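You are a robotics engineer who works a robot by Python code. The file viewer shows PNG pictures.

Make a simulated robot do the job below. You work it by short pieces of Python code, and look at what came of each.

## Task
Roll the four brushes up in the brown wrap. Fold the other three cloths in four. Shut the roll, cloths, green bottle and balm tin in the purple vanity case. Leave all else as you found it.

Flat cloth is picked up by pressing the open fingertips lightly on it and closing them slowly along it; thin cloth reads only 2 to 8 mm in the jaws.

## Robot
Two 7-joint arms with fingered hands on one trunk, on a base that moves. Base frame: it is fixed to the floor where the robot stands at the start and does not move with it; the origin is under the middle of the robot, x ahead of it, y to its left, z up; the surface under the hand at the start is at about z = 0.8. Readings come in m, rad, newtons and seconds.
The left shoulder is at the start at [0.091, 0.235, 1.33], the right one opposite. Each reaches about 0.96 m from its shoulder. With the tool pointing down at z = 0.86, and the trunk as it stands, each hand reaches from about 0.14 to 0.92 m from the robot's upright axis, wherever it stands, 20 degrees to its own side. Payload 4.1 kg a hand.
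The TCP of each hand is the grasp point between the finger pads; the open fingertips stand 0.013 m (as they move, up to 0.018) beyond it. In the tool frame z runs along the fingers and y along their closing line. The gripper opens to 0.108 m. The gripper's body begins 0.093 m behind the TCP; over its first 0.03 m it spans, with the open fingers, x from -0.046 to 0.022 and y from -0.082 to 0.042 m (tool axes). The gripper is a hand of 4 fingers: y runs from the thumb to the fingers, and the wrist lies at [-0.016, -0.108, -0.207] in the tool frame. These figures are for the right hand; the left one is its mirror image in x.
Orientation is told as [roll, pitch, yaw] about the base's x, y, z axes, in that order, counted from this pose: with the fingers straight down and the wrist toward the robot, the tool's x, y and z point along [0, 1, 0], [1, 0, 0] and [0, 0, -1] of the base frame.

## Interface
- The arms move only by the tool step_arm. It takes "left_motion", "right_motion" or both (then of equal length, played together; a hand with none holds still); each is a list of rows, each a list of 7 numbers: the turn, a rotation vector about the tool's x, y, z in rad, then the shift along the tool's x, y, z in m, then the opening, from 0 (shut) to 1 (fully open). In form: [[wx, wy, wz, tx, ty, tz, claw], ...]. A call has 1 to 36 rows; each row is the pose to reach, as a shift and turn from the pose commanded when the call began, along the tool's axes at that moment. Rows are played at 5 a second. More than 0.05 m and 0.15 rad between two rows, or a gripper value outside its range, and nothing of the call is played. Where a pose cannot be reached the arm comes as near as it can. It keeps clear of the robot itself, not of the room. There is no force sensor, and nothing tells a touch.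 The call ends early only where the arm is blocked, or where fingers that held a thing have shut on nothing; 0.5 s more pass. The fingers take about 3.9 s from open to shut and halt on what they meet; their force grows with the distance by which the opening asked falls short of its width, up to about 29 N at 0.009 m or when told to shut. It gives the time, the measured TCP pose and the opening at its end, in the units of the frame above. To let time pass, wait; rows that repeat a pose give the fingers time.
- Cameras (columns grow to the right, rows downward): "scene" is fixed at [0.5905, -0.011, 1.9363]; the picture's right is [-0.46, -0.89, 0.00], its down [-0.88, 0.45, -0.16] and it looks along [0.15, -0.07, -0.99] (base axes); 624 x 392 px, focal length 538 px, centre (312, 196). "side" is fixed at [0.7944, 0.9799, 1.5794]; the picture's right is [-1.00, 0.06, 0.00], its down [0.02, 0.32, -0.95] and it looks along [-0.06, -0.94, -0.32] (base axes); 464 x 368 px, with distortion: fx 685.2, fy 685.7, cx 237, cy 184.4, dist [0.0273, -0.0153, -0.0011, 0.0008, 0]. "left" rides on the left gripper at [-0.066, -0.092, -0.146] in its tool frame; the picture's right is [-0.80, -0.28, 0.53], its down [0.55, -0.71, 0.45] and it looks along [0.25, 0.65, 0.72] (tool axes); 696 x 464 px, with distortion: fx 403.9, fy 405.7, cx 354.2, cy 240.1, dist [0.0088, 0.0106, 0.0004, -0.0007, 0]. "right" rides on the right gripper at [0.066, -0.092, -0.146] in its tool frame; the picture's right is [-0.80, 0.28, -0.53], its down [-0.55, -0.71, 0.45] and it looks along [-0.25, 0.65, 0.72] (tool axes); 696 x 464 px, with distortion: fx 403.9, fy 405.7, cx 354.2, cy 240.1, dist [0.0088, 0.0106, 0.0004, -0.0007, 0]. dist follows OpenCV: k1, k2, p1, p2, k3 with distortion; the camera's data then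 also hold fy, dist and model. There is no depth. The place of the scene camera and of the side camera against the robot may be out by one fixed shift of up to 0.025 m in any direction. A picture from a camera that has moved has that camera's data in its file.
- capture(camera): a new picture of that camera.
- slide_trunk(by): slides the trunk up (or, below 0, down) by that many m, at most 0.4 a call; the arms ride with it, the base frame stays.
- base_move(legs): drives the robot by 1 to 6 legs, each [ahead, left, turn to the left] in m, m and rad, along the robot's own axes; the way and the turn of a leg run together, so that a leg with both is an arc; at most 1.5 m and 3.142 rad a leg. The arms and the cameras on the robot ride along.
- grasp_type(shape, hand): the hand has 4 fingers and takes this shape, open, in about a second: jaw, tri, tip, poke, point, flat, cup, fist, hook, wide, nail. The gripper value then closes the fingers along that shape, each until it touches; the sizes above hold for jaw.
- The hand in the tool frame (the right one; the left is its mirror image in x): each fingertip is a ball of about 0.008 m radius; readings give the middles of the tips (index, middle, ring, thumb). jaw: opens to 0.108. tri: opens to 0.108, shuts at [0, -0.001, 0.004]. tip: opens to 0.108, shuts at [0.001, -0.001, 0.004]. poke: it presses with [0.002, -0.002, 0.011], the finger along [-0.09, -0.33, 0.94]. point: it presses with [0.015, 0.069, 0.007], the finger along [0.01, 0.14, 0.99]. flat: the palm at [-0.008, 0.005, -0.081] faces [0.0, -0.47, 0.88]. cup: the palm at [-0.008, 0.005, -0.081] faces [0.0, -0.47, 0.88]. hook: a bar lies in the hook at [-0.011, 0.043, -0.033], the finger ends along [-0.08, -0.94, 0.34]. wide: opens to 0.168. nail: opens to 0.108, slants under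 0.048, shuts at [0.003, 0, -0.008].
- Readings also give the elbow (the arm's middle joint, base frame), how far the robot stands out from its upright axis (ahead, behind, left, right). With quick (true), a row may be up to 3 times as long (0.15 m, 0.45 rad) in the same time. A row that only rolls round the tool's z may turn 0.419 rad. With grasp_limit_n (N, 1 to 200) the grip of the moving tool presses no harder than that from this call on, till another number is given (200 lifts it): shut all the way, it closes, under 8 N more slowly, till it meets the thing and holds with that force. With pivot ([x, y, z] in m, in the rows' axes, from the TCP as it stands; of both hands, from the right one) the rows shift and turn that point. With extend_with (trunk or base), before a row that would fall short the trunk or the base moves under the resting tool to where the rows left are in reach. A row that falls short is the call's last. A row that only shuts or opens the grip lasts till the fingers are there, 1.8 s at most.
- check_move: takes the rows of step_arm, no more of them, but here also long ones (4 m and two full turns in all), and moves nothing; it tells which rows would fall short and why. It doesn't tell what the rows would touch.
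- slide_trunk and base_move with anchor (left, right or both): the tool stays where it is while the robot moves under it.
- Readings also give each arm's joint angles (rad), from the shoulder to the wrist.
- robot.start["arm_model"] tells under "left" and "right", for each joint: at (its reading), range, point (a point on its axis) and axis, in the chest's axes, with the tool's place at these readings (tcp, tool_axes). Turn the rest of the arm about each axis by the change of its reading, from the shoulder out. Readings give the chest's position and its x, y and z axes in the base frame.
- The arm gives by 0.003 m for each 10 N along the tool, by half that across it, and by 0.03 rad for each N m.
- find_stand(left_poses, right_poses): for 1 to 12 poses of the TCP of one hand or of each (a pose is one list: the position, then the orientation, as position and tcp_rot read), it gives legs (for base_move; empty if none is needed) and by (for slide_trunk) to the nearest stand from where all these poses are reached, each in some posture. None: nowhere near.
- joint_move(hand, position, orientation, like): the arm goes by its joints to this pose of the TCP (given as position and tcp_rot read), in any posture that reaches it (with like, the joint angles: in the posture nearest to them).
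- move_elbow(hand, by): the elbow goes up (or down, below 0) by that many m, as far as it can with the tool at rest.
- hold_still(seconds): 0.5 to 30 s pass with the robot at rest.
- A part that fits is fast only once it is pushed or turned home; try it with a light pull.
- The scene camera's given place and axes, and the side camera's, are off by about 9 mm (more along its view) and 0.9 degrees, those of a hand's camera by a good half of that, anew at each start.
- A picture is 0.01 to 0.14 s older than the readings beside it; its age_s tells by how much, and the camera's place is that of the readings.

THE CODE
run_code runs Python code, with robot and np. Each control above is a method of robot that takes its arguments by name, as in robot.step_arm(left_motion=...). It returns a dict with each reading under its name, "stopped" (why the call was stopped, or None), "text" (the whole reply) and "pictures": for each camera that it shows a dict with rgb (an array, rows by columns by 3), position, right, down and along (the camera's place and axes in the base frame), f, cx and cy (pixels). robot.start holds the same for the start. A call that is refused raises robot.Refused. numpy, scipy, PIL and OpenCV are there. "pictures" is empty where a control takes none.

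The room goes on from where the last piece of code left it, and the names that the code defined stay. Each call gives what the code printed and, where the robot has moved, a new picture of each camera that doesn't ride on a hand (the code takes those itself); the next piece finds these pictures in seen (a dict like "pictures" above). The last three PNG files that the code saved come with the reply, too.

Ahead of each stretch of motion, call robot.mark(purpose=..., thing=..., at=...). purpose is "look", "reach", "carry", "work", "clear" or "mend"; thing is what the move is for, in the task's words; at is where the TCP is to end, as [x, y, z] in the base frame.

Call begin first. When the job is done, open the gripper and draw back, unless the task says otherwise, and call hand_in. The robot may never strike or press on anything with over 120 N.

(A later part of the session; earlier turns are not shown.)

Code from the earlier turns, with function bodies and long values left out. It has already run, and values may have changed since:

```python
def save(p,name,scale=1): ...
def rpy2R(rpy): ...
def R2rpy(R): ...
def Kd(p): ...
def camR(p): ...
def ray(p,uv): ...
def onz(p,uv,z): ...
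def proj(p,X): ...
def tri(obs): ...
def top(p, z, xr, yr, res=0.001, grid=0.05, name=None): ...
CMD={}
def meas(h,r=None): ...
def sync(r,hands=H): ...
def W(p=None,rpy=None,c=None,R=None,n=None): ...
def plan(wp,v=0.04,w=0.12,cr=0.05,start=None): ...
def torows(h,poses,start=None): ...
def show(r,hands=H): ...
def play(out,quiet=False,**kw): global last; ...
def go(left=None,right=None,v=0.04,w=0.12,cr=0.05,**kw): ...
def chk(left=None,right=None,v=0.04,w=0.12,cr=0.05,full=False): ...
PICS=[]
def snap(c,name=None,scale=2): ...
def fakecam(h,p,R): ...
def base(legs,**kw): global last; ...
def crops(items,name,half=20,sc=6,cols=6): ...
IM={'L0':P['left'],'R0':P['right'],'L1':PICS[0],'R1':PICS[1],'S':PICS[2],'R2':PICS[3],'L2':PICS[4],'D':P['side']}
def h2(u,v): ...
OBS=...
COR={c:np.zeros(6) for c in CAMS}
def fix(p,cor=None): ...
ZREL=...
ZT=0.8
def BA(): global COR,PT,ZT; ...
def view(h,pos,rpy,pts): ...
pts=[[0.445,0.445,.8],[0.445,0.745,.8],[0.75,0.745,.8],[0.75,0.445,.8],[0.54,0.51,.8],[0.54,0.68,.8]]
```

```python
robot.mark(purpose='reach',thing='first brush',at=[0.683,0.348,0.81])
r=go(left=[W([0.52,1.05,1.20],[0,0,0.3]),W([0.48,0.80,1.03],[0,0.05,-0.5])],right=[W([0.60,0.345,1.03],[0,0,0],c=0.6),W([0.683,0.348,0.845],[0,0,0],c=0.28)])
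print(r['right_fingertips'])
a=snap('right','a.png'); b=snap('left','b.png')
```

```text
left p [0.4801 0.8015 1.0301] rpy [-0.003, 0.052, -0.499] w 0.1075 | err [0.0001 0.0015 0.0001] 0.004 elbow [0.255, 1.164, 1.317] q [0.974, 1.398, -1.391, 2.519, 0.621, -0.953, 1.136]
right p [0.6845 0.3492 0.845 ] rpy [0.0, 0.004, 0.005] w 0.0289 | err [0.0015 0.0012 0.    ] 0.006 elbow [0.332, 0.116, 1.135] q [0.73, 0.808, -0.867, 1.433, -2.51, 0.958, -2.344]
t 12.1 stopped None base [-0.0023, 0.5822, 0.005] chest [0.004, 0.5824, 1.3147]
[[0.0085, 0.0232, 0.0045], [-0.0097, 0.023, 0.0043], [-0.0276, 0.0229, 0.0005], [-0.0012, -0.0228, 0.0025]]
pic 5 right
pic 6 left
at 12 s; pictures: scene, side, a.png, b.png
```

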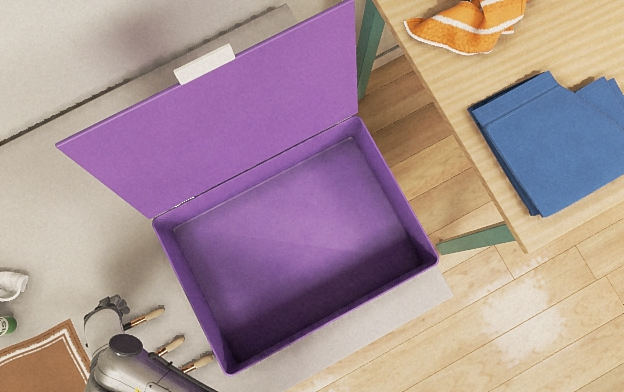

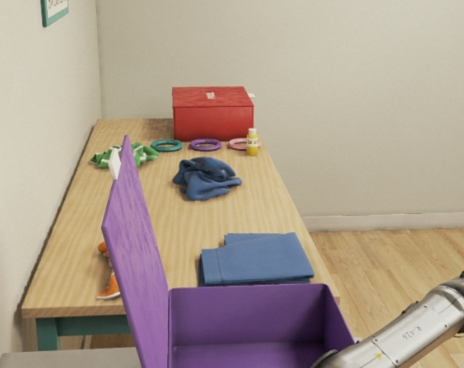

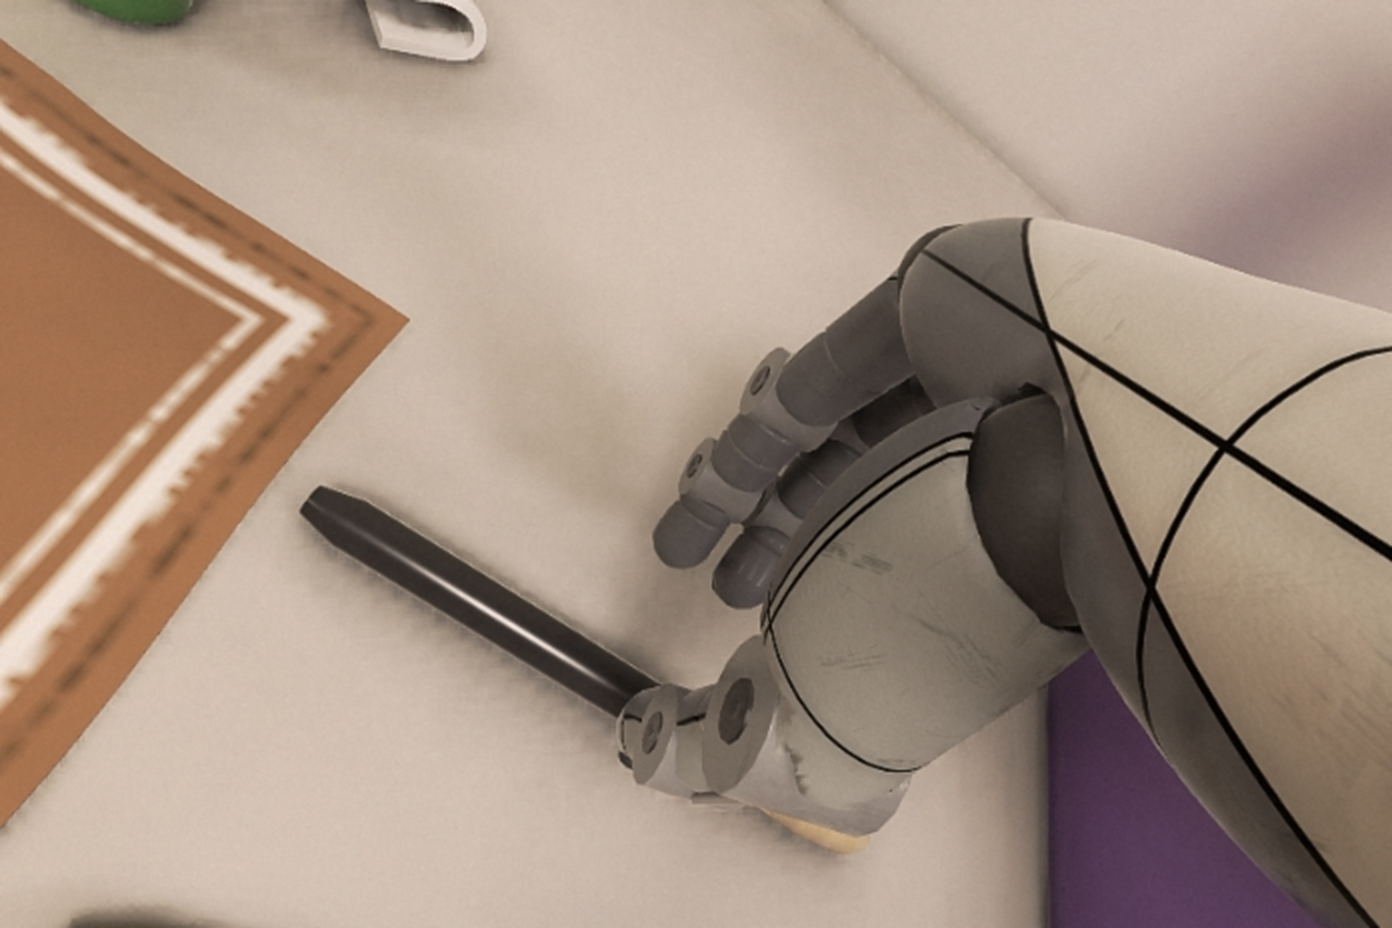

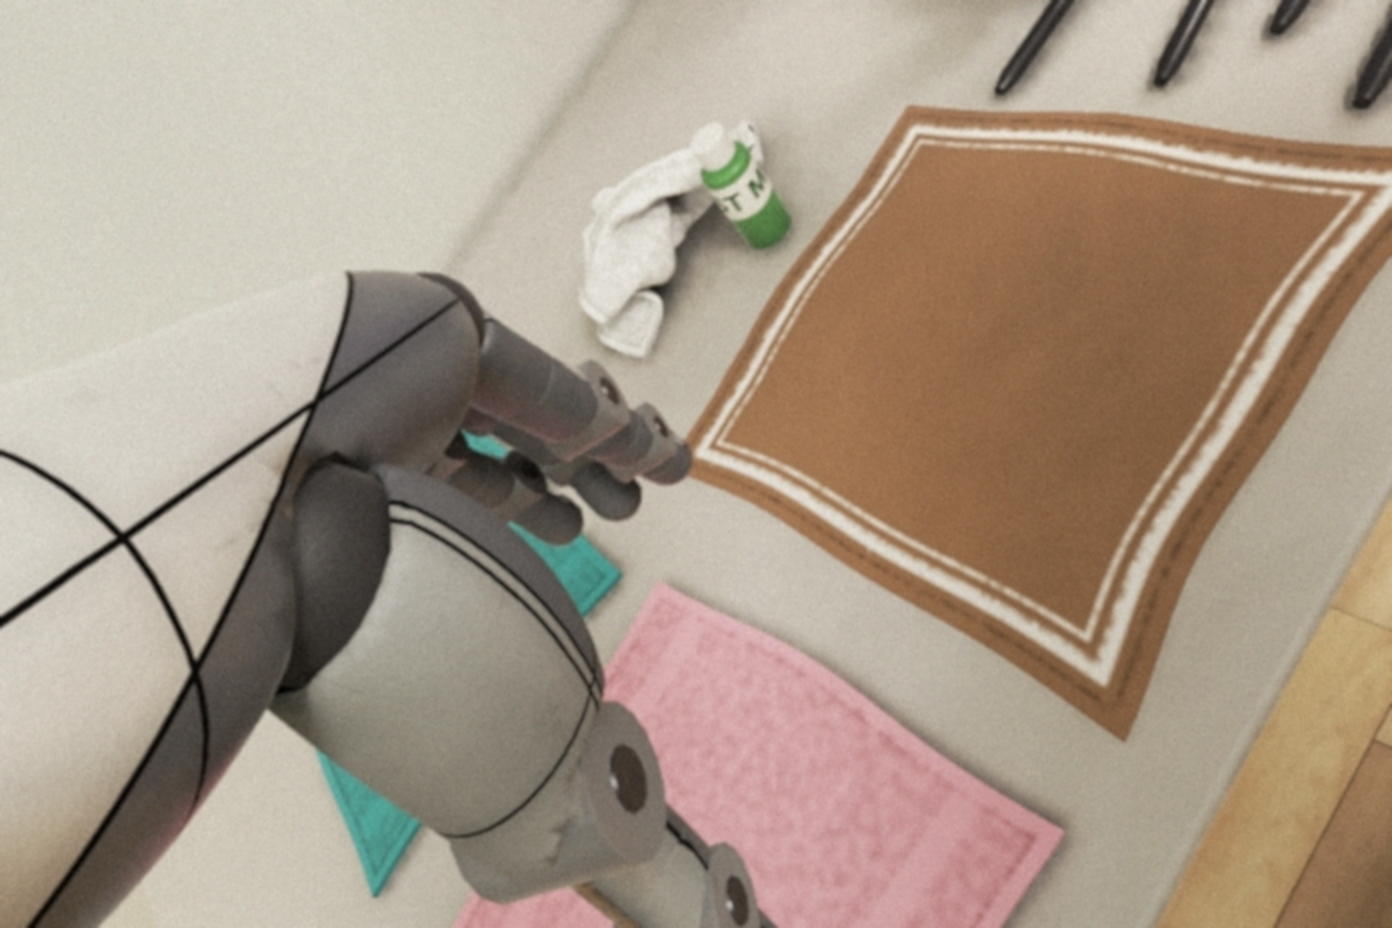

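```python
IM['R3']=PICS[5]; IM['L3']=PICS[6]
OBS['wrapFR'].update({'R3':h2(409,320),'L3':h2(908,105)})
OBS['b1h'].update({'R3':h2(311,499),'L3':h2(1000,92)})
OBS['b2h'].update({'L3':h2(1160,82)})
OBS['wrapNL']={'L1':h2(999,734),'L3':h2(1126,742)}; ZREL['wrapNL']=0.002
OBS['pinkFR']={'L1':h2(1091,474),'L3':h2(662,582)}; ZREL['pinkFR']=0.003
OBS['pinkNR']={'L1':h2(955,703),'L3':h2(1064,831)}; ZREL['pinkNR']=0.003
OBS['tealNR']={'L1':h2(1100,448),'L3':h2(622,574)}; ZREL['tealNR']=0.003
OBS['tealNL']={'L1':h2(914,366),'L3':h2(375,897)}; ZREL['tealNL']=0.003
BA()
print(onz(fix(IM['R3']),[h2(311,499),h2(630,697)],ZT+0.007))
```

```text
cost 11.332727759868899 ZT 0.796759814756862 +- 0.001602826464714334
left [ 0.0027 -0.0032 -0.0009  0.0019 -0.0003 -0.0119]
right [ 0.0019  0.0031  0.0001 -0.      0.0031  0.0038]
scene [ 0.0133 -0.0056  0.0086 -0.0018 -0.0001 -0.0104]
side [ 0.0101  0.0063  0.0011 -0.0012  0.001  -0.0013]
wrapFL [0.7449 0.7488 0.7988] [('L1', [0.1, -0.2]), ('R2', [-0.1, 0.2])]
wrapFR [0.7512 0.4458 0.7986] [('S', [-0.1, 0.2]), ('R2', [0.6, -0.1]), ('L0', [-0.4, -0.3]), ('R3', [-0.2, 0.1]), ('L3', [0.2, -0.1])]
tealFR [0.9753 0.8001 0.7998] [('L1', [0.1, -0.0]), ('R2', [-0.1, 0.0])]
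tealFL [0.9928 1.0495 0.7998] [('L1', [0.0, -0.1]), ('L0', [0.1, 0.1])]
b1h [0.6858 0.4343 0.8037] [('S', [0.1, 0.1]), ('R2', [-0.1, -0.9]), ('L0', [0.8, 0.8]), ('R3', [0.1, -0.0]), ('L3', [-0.2, 0.1])]
b1t [0.6815 0.2642 0.805 ] [('S', [-0.3, -0.2]), ('R2', [-0.2, 0.9]), ('L0', [-0.2, -0.2])]
b2h [0.593  0.4202 0.8038] [('S', [0.5, 0.2]), ('R2', [0.2, -0.8]), ('L3', [0.2, 0.2])]
b2t [0.6112 0.2509 0.805 ] [('S', [-0.2, -0.5]), ('R2', [-0.2, 0.4])]
tabNL [0.3906 1.2154 0.7949] [('L1', [-0.1, 0.9]), ('L2', [0.1, -0.4])]
tabNR [ 0.4387 -0.28    0.7946] [('S', [0.4, 0.2]), ('R1', [-0.1, -0.2])]
lidL [0.8972 0.1901 1.2517] [('S', [0.3, -0.0]), ('L0', [-0.3, -0.2]), ('R2', [-0.3, -0.0]), ('D', [0.1, 0.1])]
lidR [ 0.9066 -0.2487  1.2524] [('R0', [-0.3, -0.0]), ('R1', [0.4, 0.1]), ('D', [-0.1, -0.0])]
hingeR [ 0.8405 -0.2493  0.9429] [('S', [-0.2, -0.1]), ('R0', [-0.2, 0.4]), ('R1', [0.3, -0.3])]
hingeL [0.8316 0.186  0.9404] [('S', [-0.3, -0.0]), ('L0', [0.2, -0.0])]
gtF [1.1219 1.6147 0.789 ] [('L1', [0.0, -0.2]), ('L2', [-0.0, 0.2])]
orange [ 1.0203 -0.4736  0.7958] [('S', [-0.1, 0.1]), ('R0', [0.1, 0.0])]
wrapNL [0.4403 0.746  0.7983] [('L1', [-0.9, -0.0]), ('L3', [0.0, -0.3])]
pinkFR [0.6933 0.8098 0.7999] [('L1', [0.4, 1.1]), ('L3', [-0.6, 0.1])]
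pinkNR [0.4421 0.7906 0.8   ] [('L1', [0.6, -0.2]), ('L3', [0.1, 0.2])]
tealNR [0.7238 0.8203 0.7997] [('L1', [-0.2, -0.2]), ('L3', [0.1, -0.1])]
tealNL [0.7421 1.07   0.7996] [('L1', [-0.8, -0.1]), ('L3', [0.1, -0.2])]
[[0.5, -0.9], [-0.2, 0.3], [0.5, 0.6], [-1.5, -1.1], [1.0, 0.7], [1.4, 1.2]]
[[0.6857 0.4343 0.8038]
 [0.6834 0.3427 0.8038]]
at 12 s; pictures: none, as the robot has not moved
```

```python
r=go(right=[W([0.682,0.347,0.8085],[0,0,0],c=0.26)],v=0.015)
print(r['right_fingertips'])
r=go(right=[W(c=0.0)],grasp_limit_n=6)
print(r['right_fingertips'])
a=snap('right','a.png')
```

```text
right p [0.6834 0.3483 0.8127] rpy [0.002, 0.0, 0.005] w 0.0277 | err [0.0014 0.0013 0.0042] 0.005 elbow [0.329, 0.125, 1.122] q [0.707, 0.773, -0.888, 1.363, -2.539, 0.89, -2.344]
t 13.4 stopped None base [-0.0023, 0.5822, 0.005] chest [0.0027, 0.5828, 1.3149]
[[0.0086, 0.0219, 0.0049], [-0.01, 0.0218, 0.0037], [-0.0273, 0.021, -0.0007], [-0.0015, -0.0227, 0.0028]]
right p [0.6833 0.348  0.8115] rpy [0.0, 0.002, 0.005] w 0.0194 | err [0.0013 0.001  0.003 ] 0.005 elbow [0.329, 0.125, 1.122] q [0.707, 0.773, -0.89, 1.363, -2.541, 0.89, -2.344]
t 15.7 stopped None base [-0.0022, 0.5822, 0.005] chest [0.0032, 0.5825, 1.3147]
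[[0.0083, 0.0141, 0.0029], [-0.01, 0.0149, 0.0032], [-0.0265, 0.0133, 0.0003], [0.0007, -0.0126, 0.0016]]
pic 7 right
at 16 s; pictures: scene, side, a.png
```

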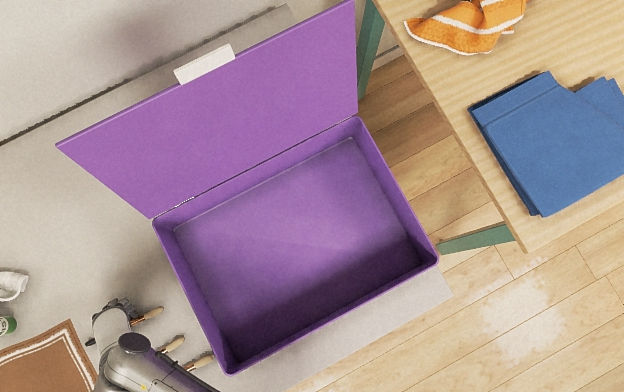

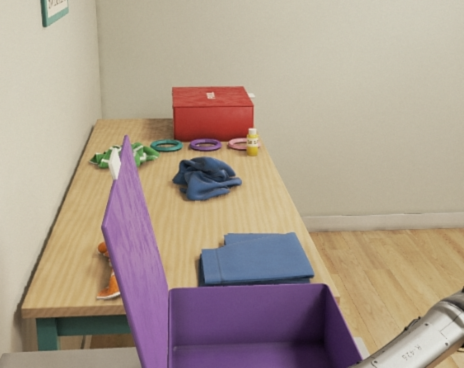

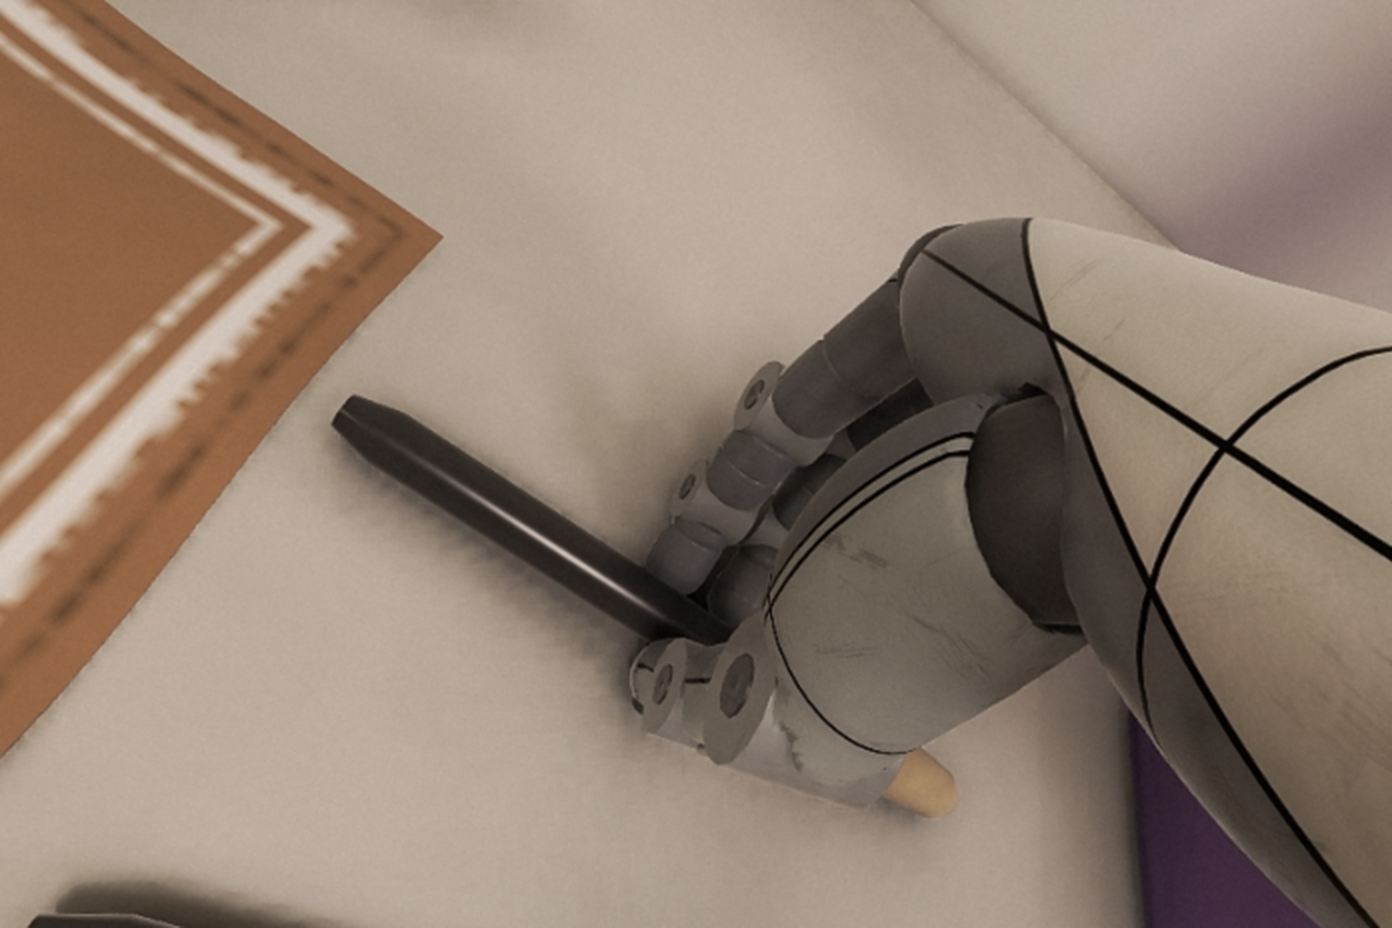

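```python
ZPRIOR=(0.800,0.0007)
robot.mark(purpose='carry',thing='first brush',at=[0.567,0.595,0.817])
r=go(right=[W([0.682,0.347,0.83],n=3),W([0.63,0.46,0.86]),W([0.567,0.594,0.835])])
print(r['right_fingertips'])
a=snap('right','a.png'); b=snap('left','b.png')
```

```text
right p [0.5677 0.5956 0.835 ] rpy [-0.002, 0.002, 0.003] w 0.0125 | err [0.0007 0.0016 0.    ] 0.004 elbow [0.395, 0.255, 1.113] q [0.902, 0.443, -1.203, 1.649, -2.787, 1.381, -1.765]
t 18.6 stopped None base [-0.0023, 0.5822, 0.004] chest [0.004, 0.5837, 1.3153]
[[0.0075, 0.013, 0.0044], [-0.0102, 0.0138, 0.0038], [-0.0276, 0.012, -0.0007], [0.0, -0.0132, 0.0033]]
pic 8 right
pic 9 left
at 19 s; pictures: scene, side, a.png, b.png
```

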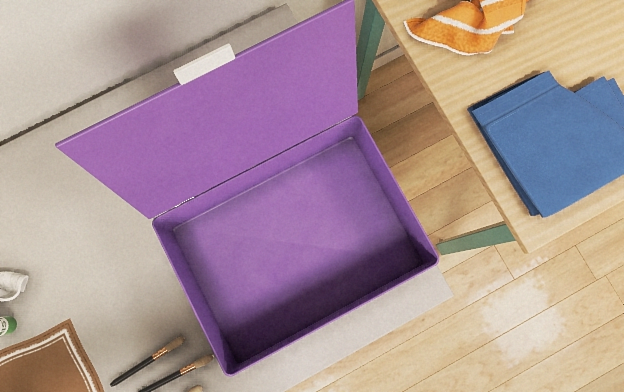

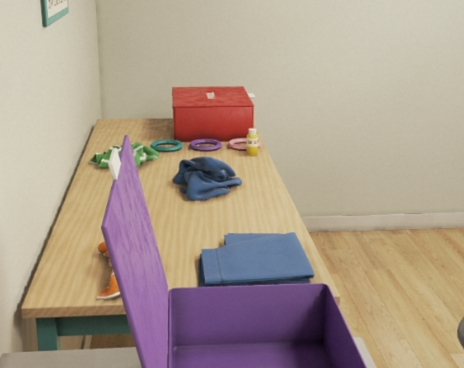

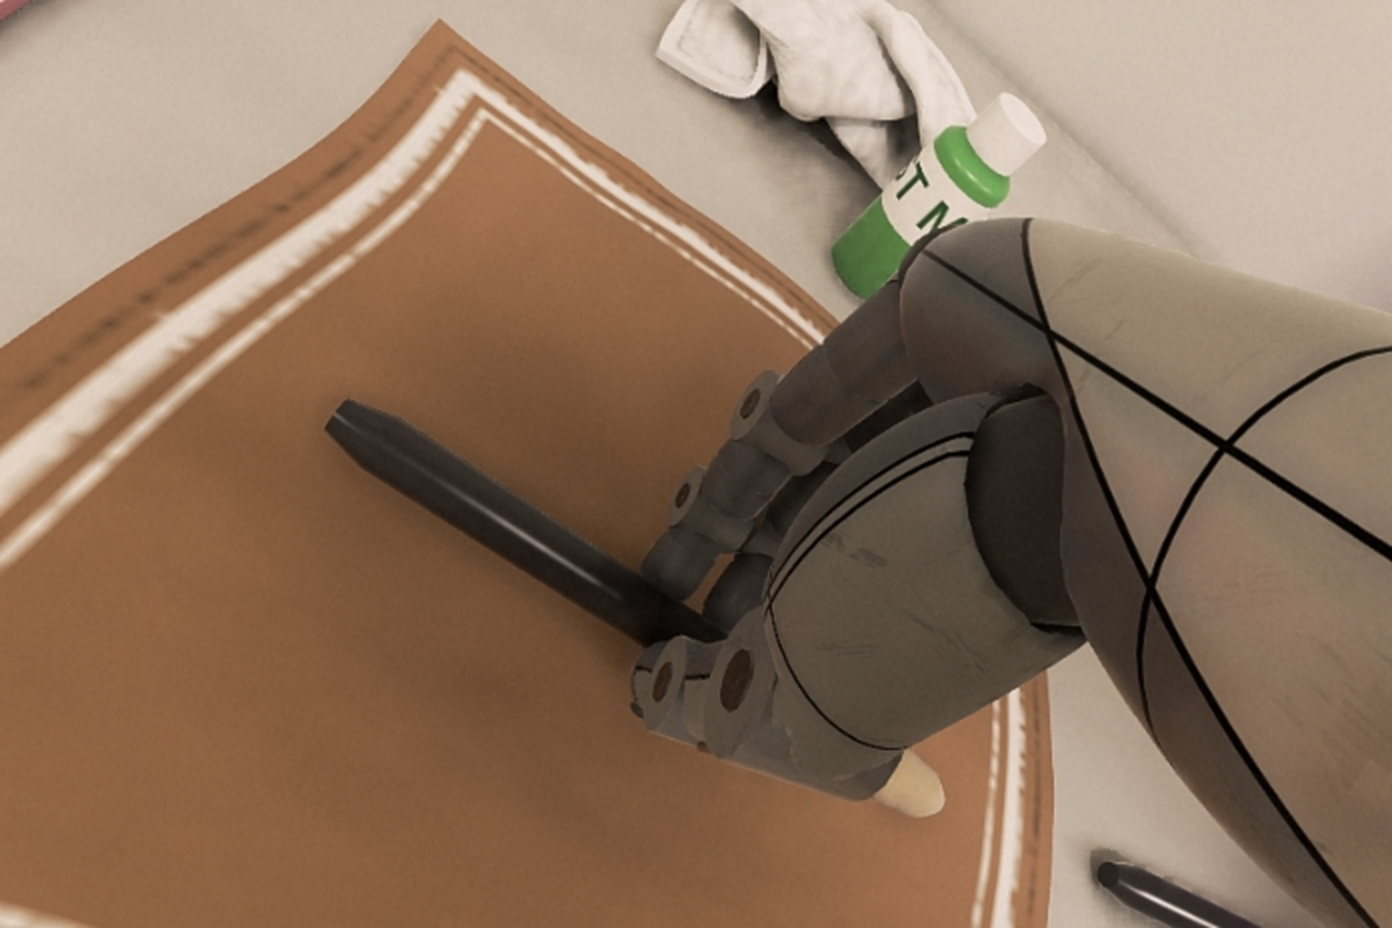

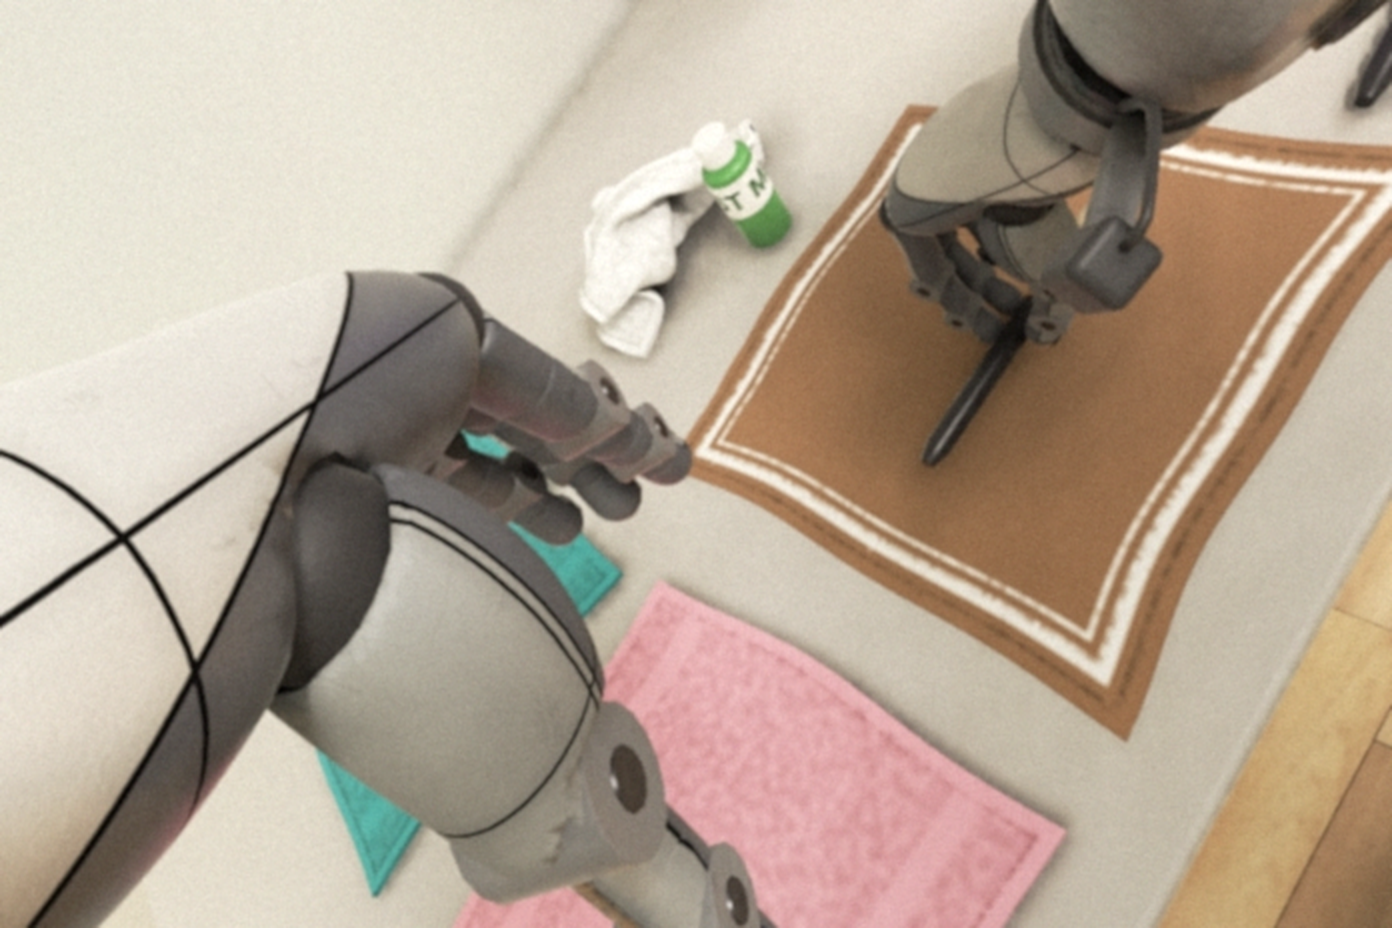

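```python
import io,contextlib
with contextlib.redirect_stdout(io.StringIO()): BA()
print(ZT,COR)
f=fix(IM['R2']); BR=[]
for a,b in [((386,495),(560,601)),((335,594),(539,680)),((349,666),(550,768)),((239,705),(473,797))]:
    A=onz(f,h2(*a),ZT+0.007);B=onz(f,h2(*b),ZT+0.009);BR.append(((A+B)/2,np.arctan2(B[0]-A[0],A[1]-B[1]))); print(BR[-1])
ZT=0.800
go(right=[W([0.567,0.594,0.8165])],v=0.015,quiet=True)
robot.mark(purpose='clear',thing='first brush',at=[0.567,0.594,0.84])
go(right=[W(c=0.26)],quiet=True)
c,yaw=BR[1]; g=np.array([c[0]-0.001,c[1]-0.001,0.8115])
robot.mark(purpose='reach',thing='second brush',at=g.tolist())
go(right=[W([0.567,0.59,0.845],n=2),W([0.585,0.46,0.865],[0,0,yaw/2]),W(g+[0,0,0.03],[0,0,yaw]),W(g,n=3)])
a=snap('right','a.png'); b=snap('left','b.png')
```

```text
0.7993569325752574 {'left': array([ 0.0032, -0.0032, -0.0026,  0.0026, -0.0025, -0.0118]), 'right': array([ 0.002 ,  0.0028, -0.0009,  0.    ,  0.0033,  0.0046]), 'scene': array([ 0.014 , -0.007 ,  0.0072, -0.0036, -0.0007, -0.0101]), 'side': array([ 0.0097,  0.0055,  0.0012, -0.0012,  0.0013, -0.0011])}
(array([0.6824, 0.3497, 0.8074]), np.float64(-0.010040576564512349))
(array([0.6007, 0.3361, 0.8074]), np.float64(0.11632194648992449))
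(array([0.5515, 0.2982, 0.8074]), np.float64(0.021390436344958214))
(array([0.5016, 0.343 , 0.8074]), np.float64(0.08846809022198932))
right p [0.6014 0.335  0.8125] rpy [-0.004, -0.002, 0.115] w 0.0296 | err [ 0.0017 -0.0001  0.001 ] 0.005 elbow [0.327, 0.073, 1.196] q [0.846, 1.0, -1.297, 1.658, -2.578, 0.778, -2.005]
t 24.9 stopped None base [-0.0023, 0.5822, 0.004] chest [0.0037, 0.582, 1.314]
pic 10 right
pic 11 left
at 25 s; pictures: scene, side, a.png, b.png
```

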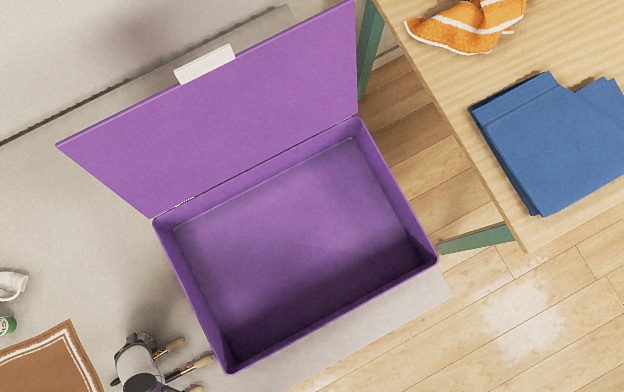

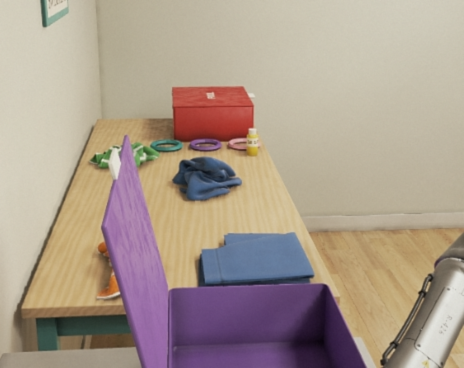

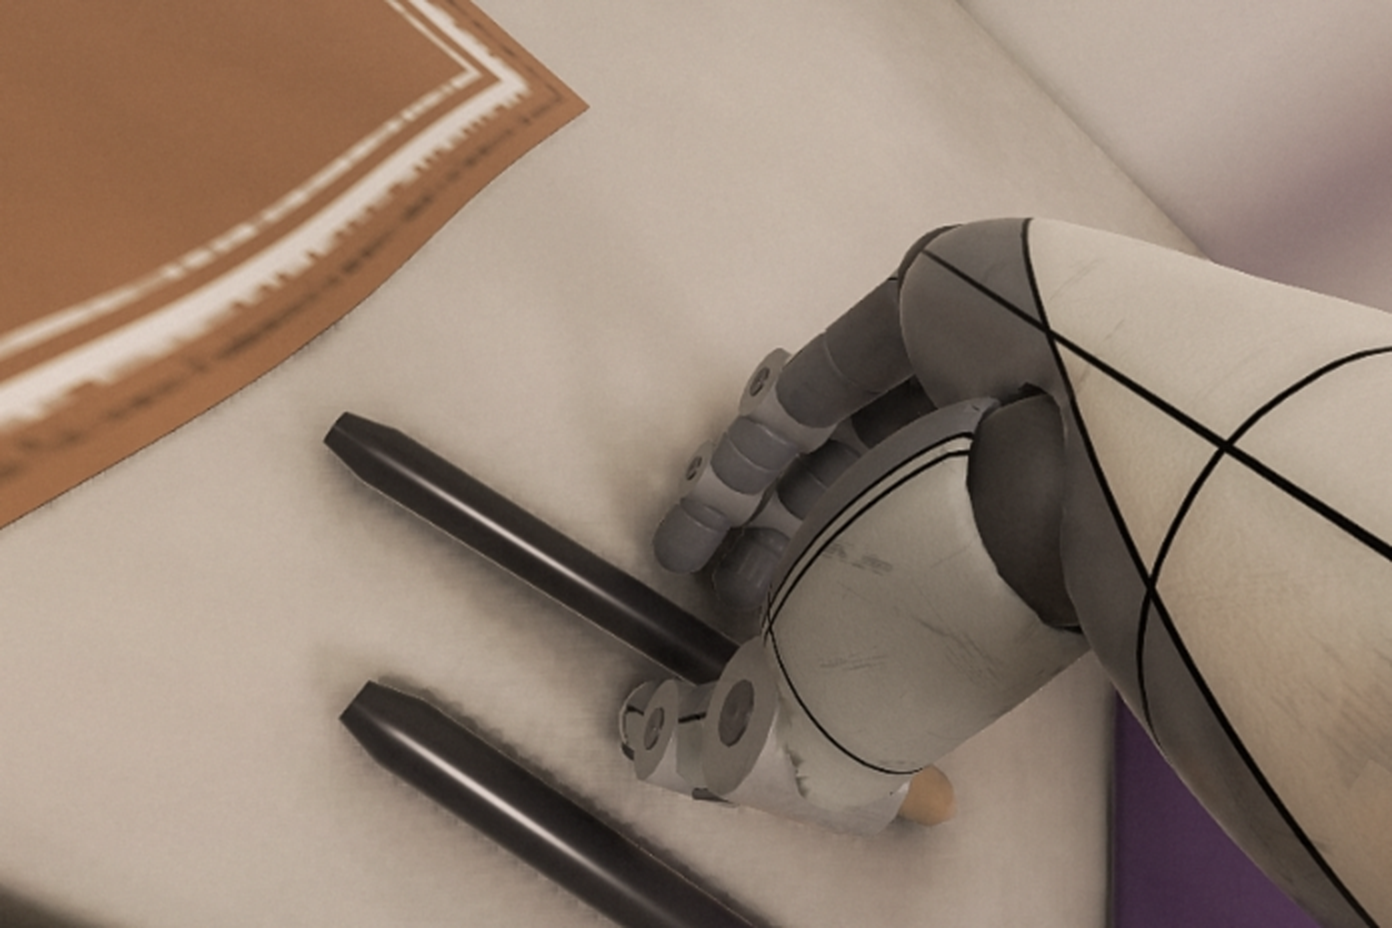

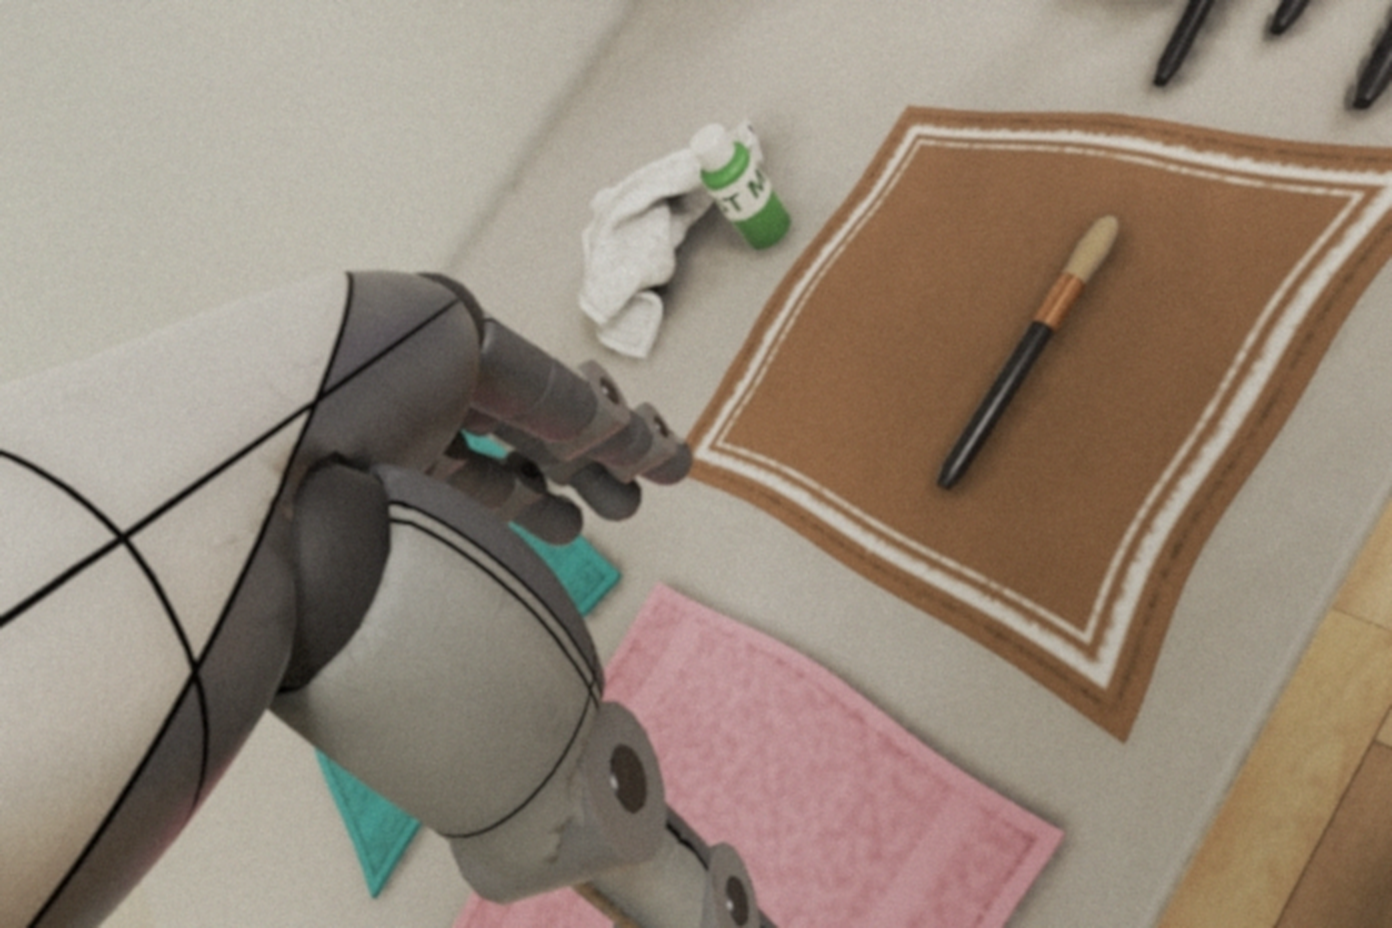

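```python
def brush_place(x,name):
    p=CMD['right'][0]
    r=go(right=[W(c=0.0)],grasp_limit_n=6,quiet=True); print('width',r['right_width'])
    robot.mark(purpose='carry',thing=name,at=[x,0.594,0.822])
    r=go(right=[W(p+[0,0,0.02],n=3),W([(p[0]+x)/2,0.46,0.865],[0,-0.2,0]),W([x,0.594,0.845],[0,-0.4,0]),W([x,0.594,0.822],n=3)])
    return r
def brush_next(i,name):
    p=CMD['right'][0]
    robot.mark(purpose='clear',thing='brush',at=(p+[0,0,0.03]).tolist())
    go(right=[W(c=0.24)],quiet=True)
    c,yaw=BR[i]; g=np.array([c[0]-0.001,c[1]-0.001,0.8115])
    robot.mark(purpose='reach',thing=name,at=g.tolist())
    return go(right=[W(p+[-0.004,-0.003,0.028],n=2),W([(p[0]+g[0])/2,0.46,0.868],[0,-0.2,yaw/2]),W(g+[0,0,0.03],[0,0,yaw]),W(g,n=3)])
r=brush_place(0.546,'second brush')
a=snap('right','a.png'); b=snap('left','b.png')
```

```text
width 0.0129
right p [0.5467 0.5957 0.8222] rpy [-0.005, -0.401, 0.004] w 0.0118 | err [0.0007 0.0017 0.0002] 0.005 elbow [0.461, 0.399, 1.239] q [1.41, 0.178, -2.079, 1.71, -2.861, 1.518, -0.744]
t 30.9 stopped None base [-0.0023, 0.5822, 0.005] chest [0.0039, 0.5842, 1.3152]
pic 12 right
pic 13 left
at 31 s; pictures: scene, side, a.png, b.png
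```

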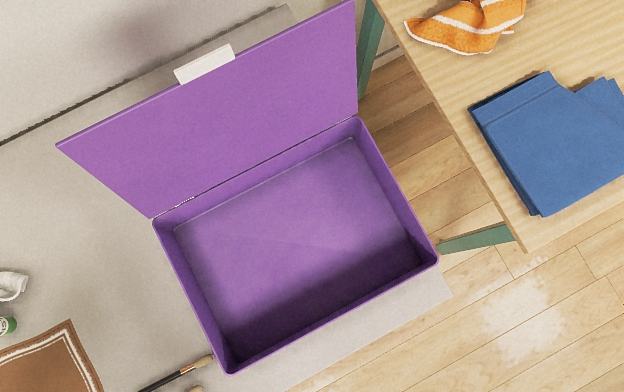

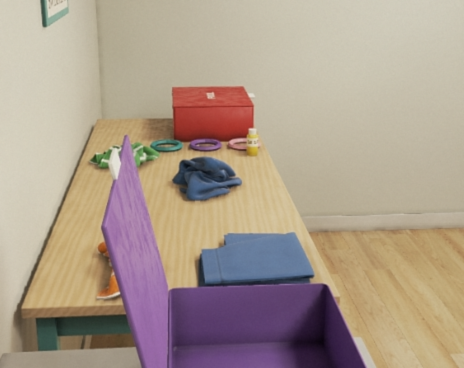

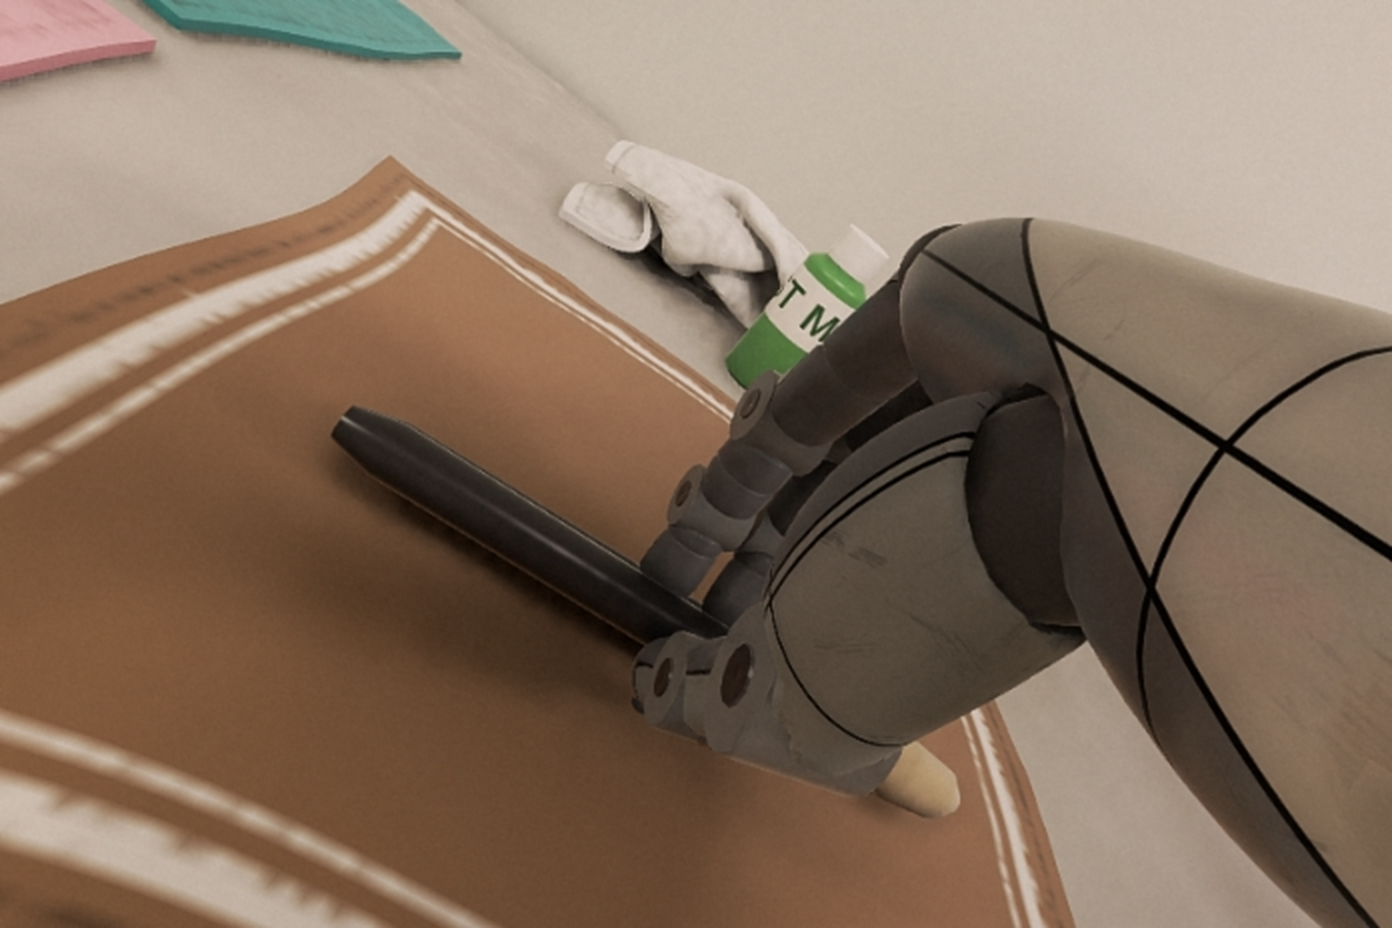

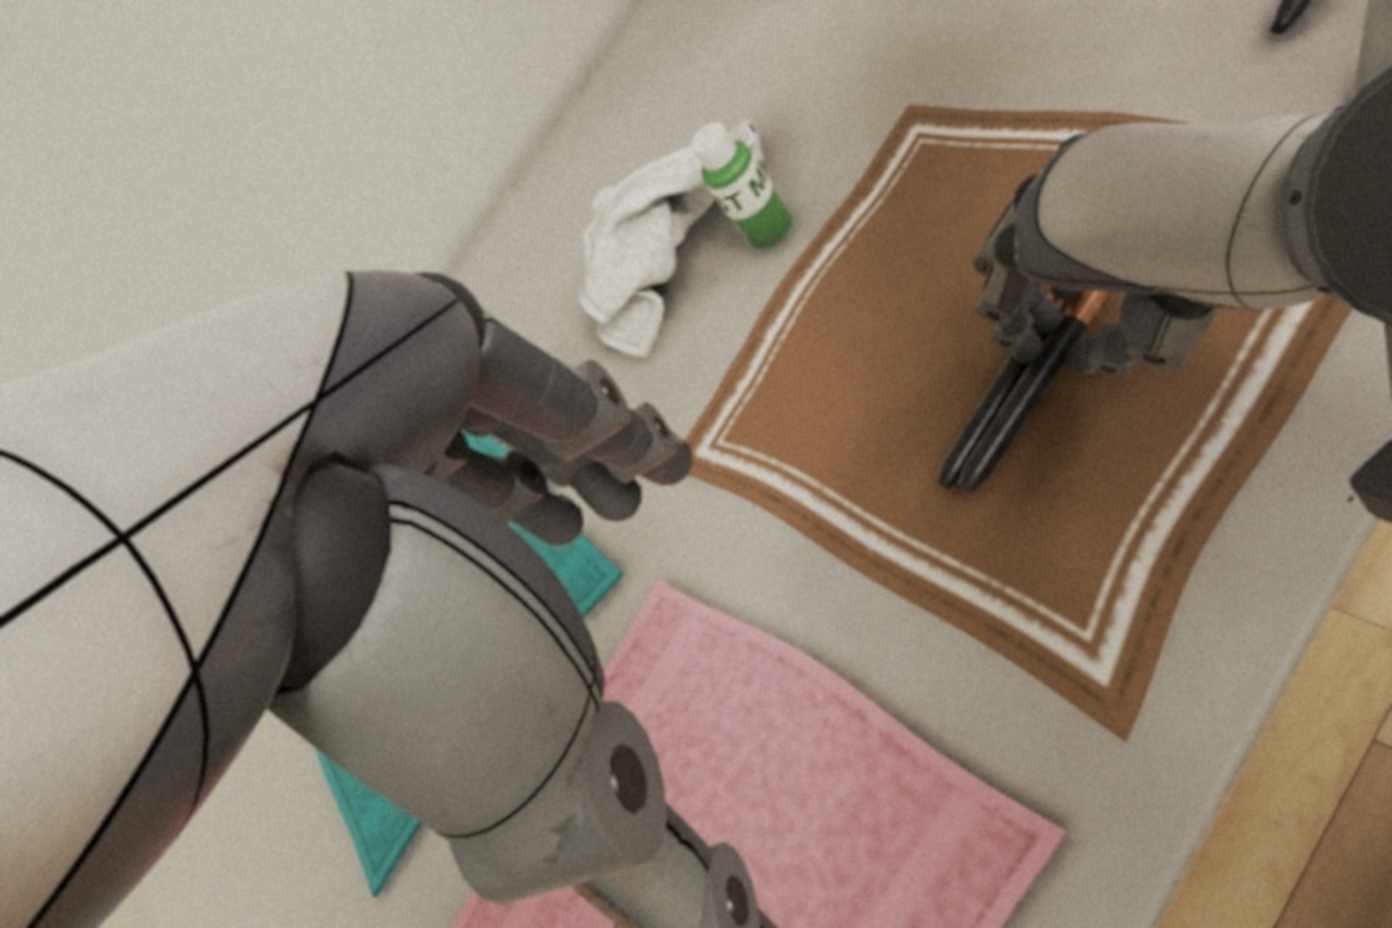

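```python
r=brush_next(2,'third brush')
a=snap('right','a.png'); b=snap('left','b.png')
```

```text
right p [0.5515 0.2974 0.8131] rpy [-0.002, 0.002, 0.023] w 0.0236 | err [0.001  0.0002 0.0016] 0.003 elbow [0.387, 0.104, 1.304] q [1.304, 1.007, -2.023, 1.848, -2.829, 0.764, -1.213]
t 36.5 stopped None base [-0.0023, 0.5822, 0.004] chest [0.0035, 0.5822, 1.3117]
pic 14 right
pic 15 left
at 37 s; pictures: scene, side, a.png, b.png
```

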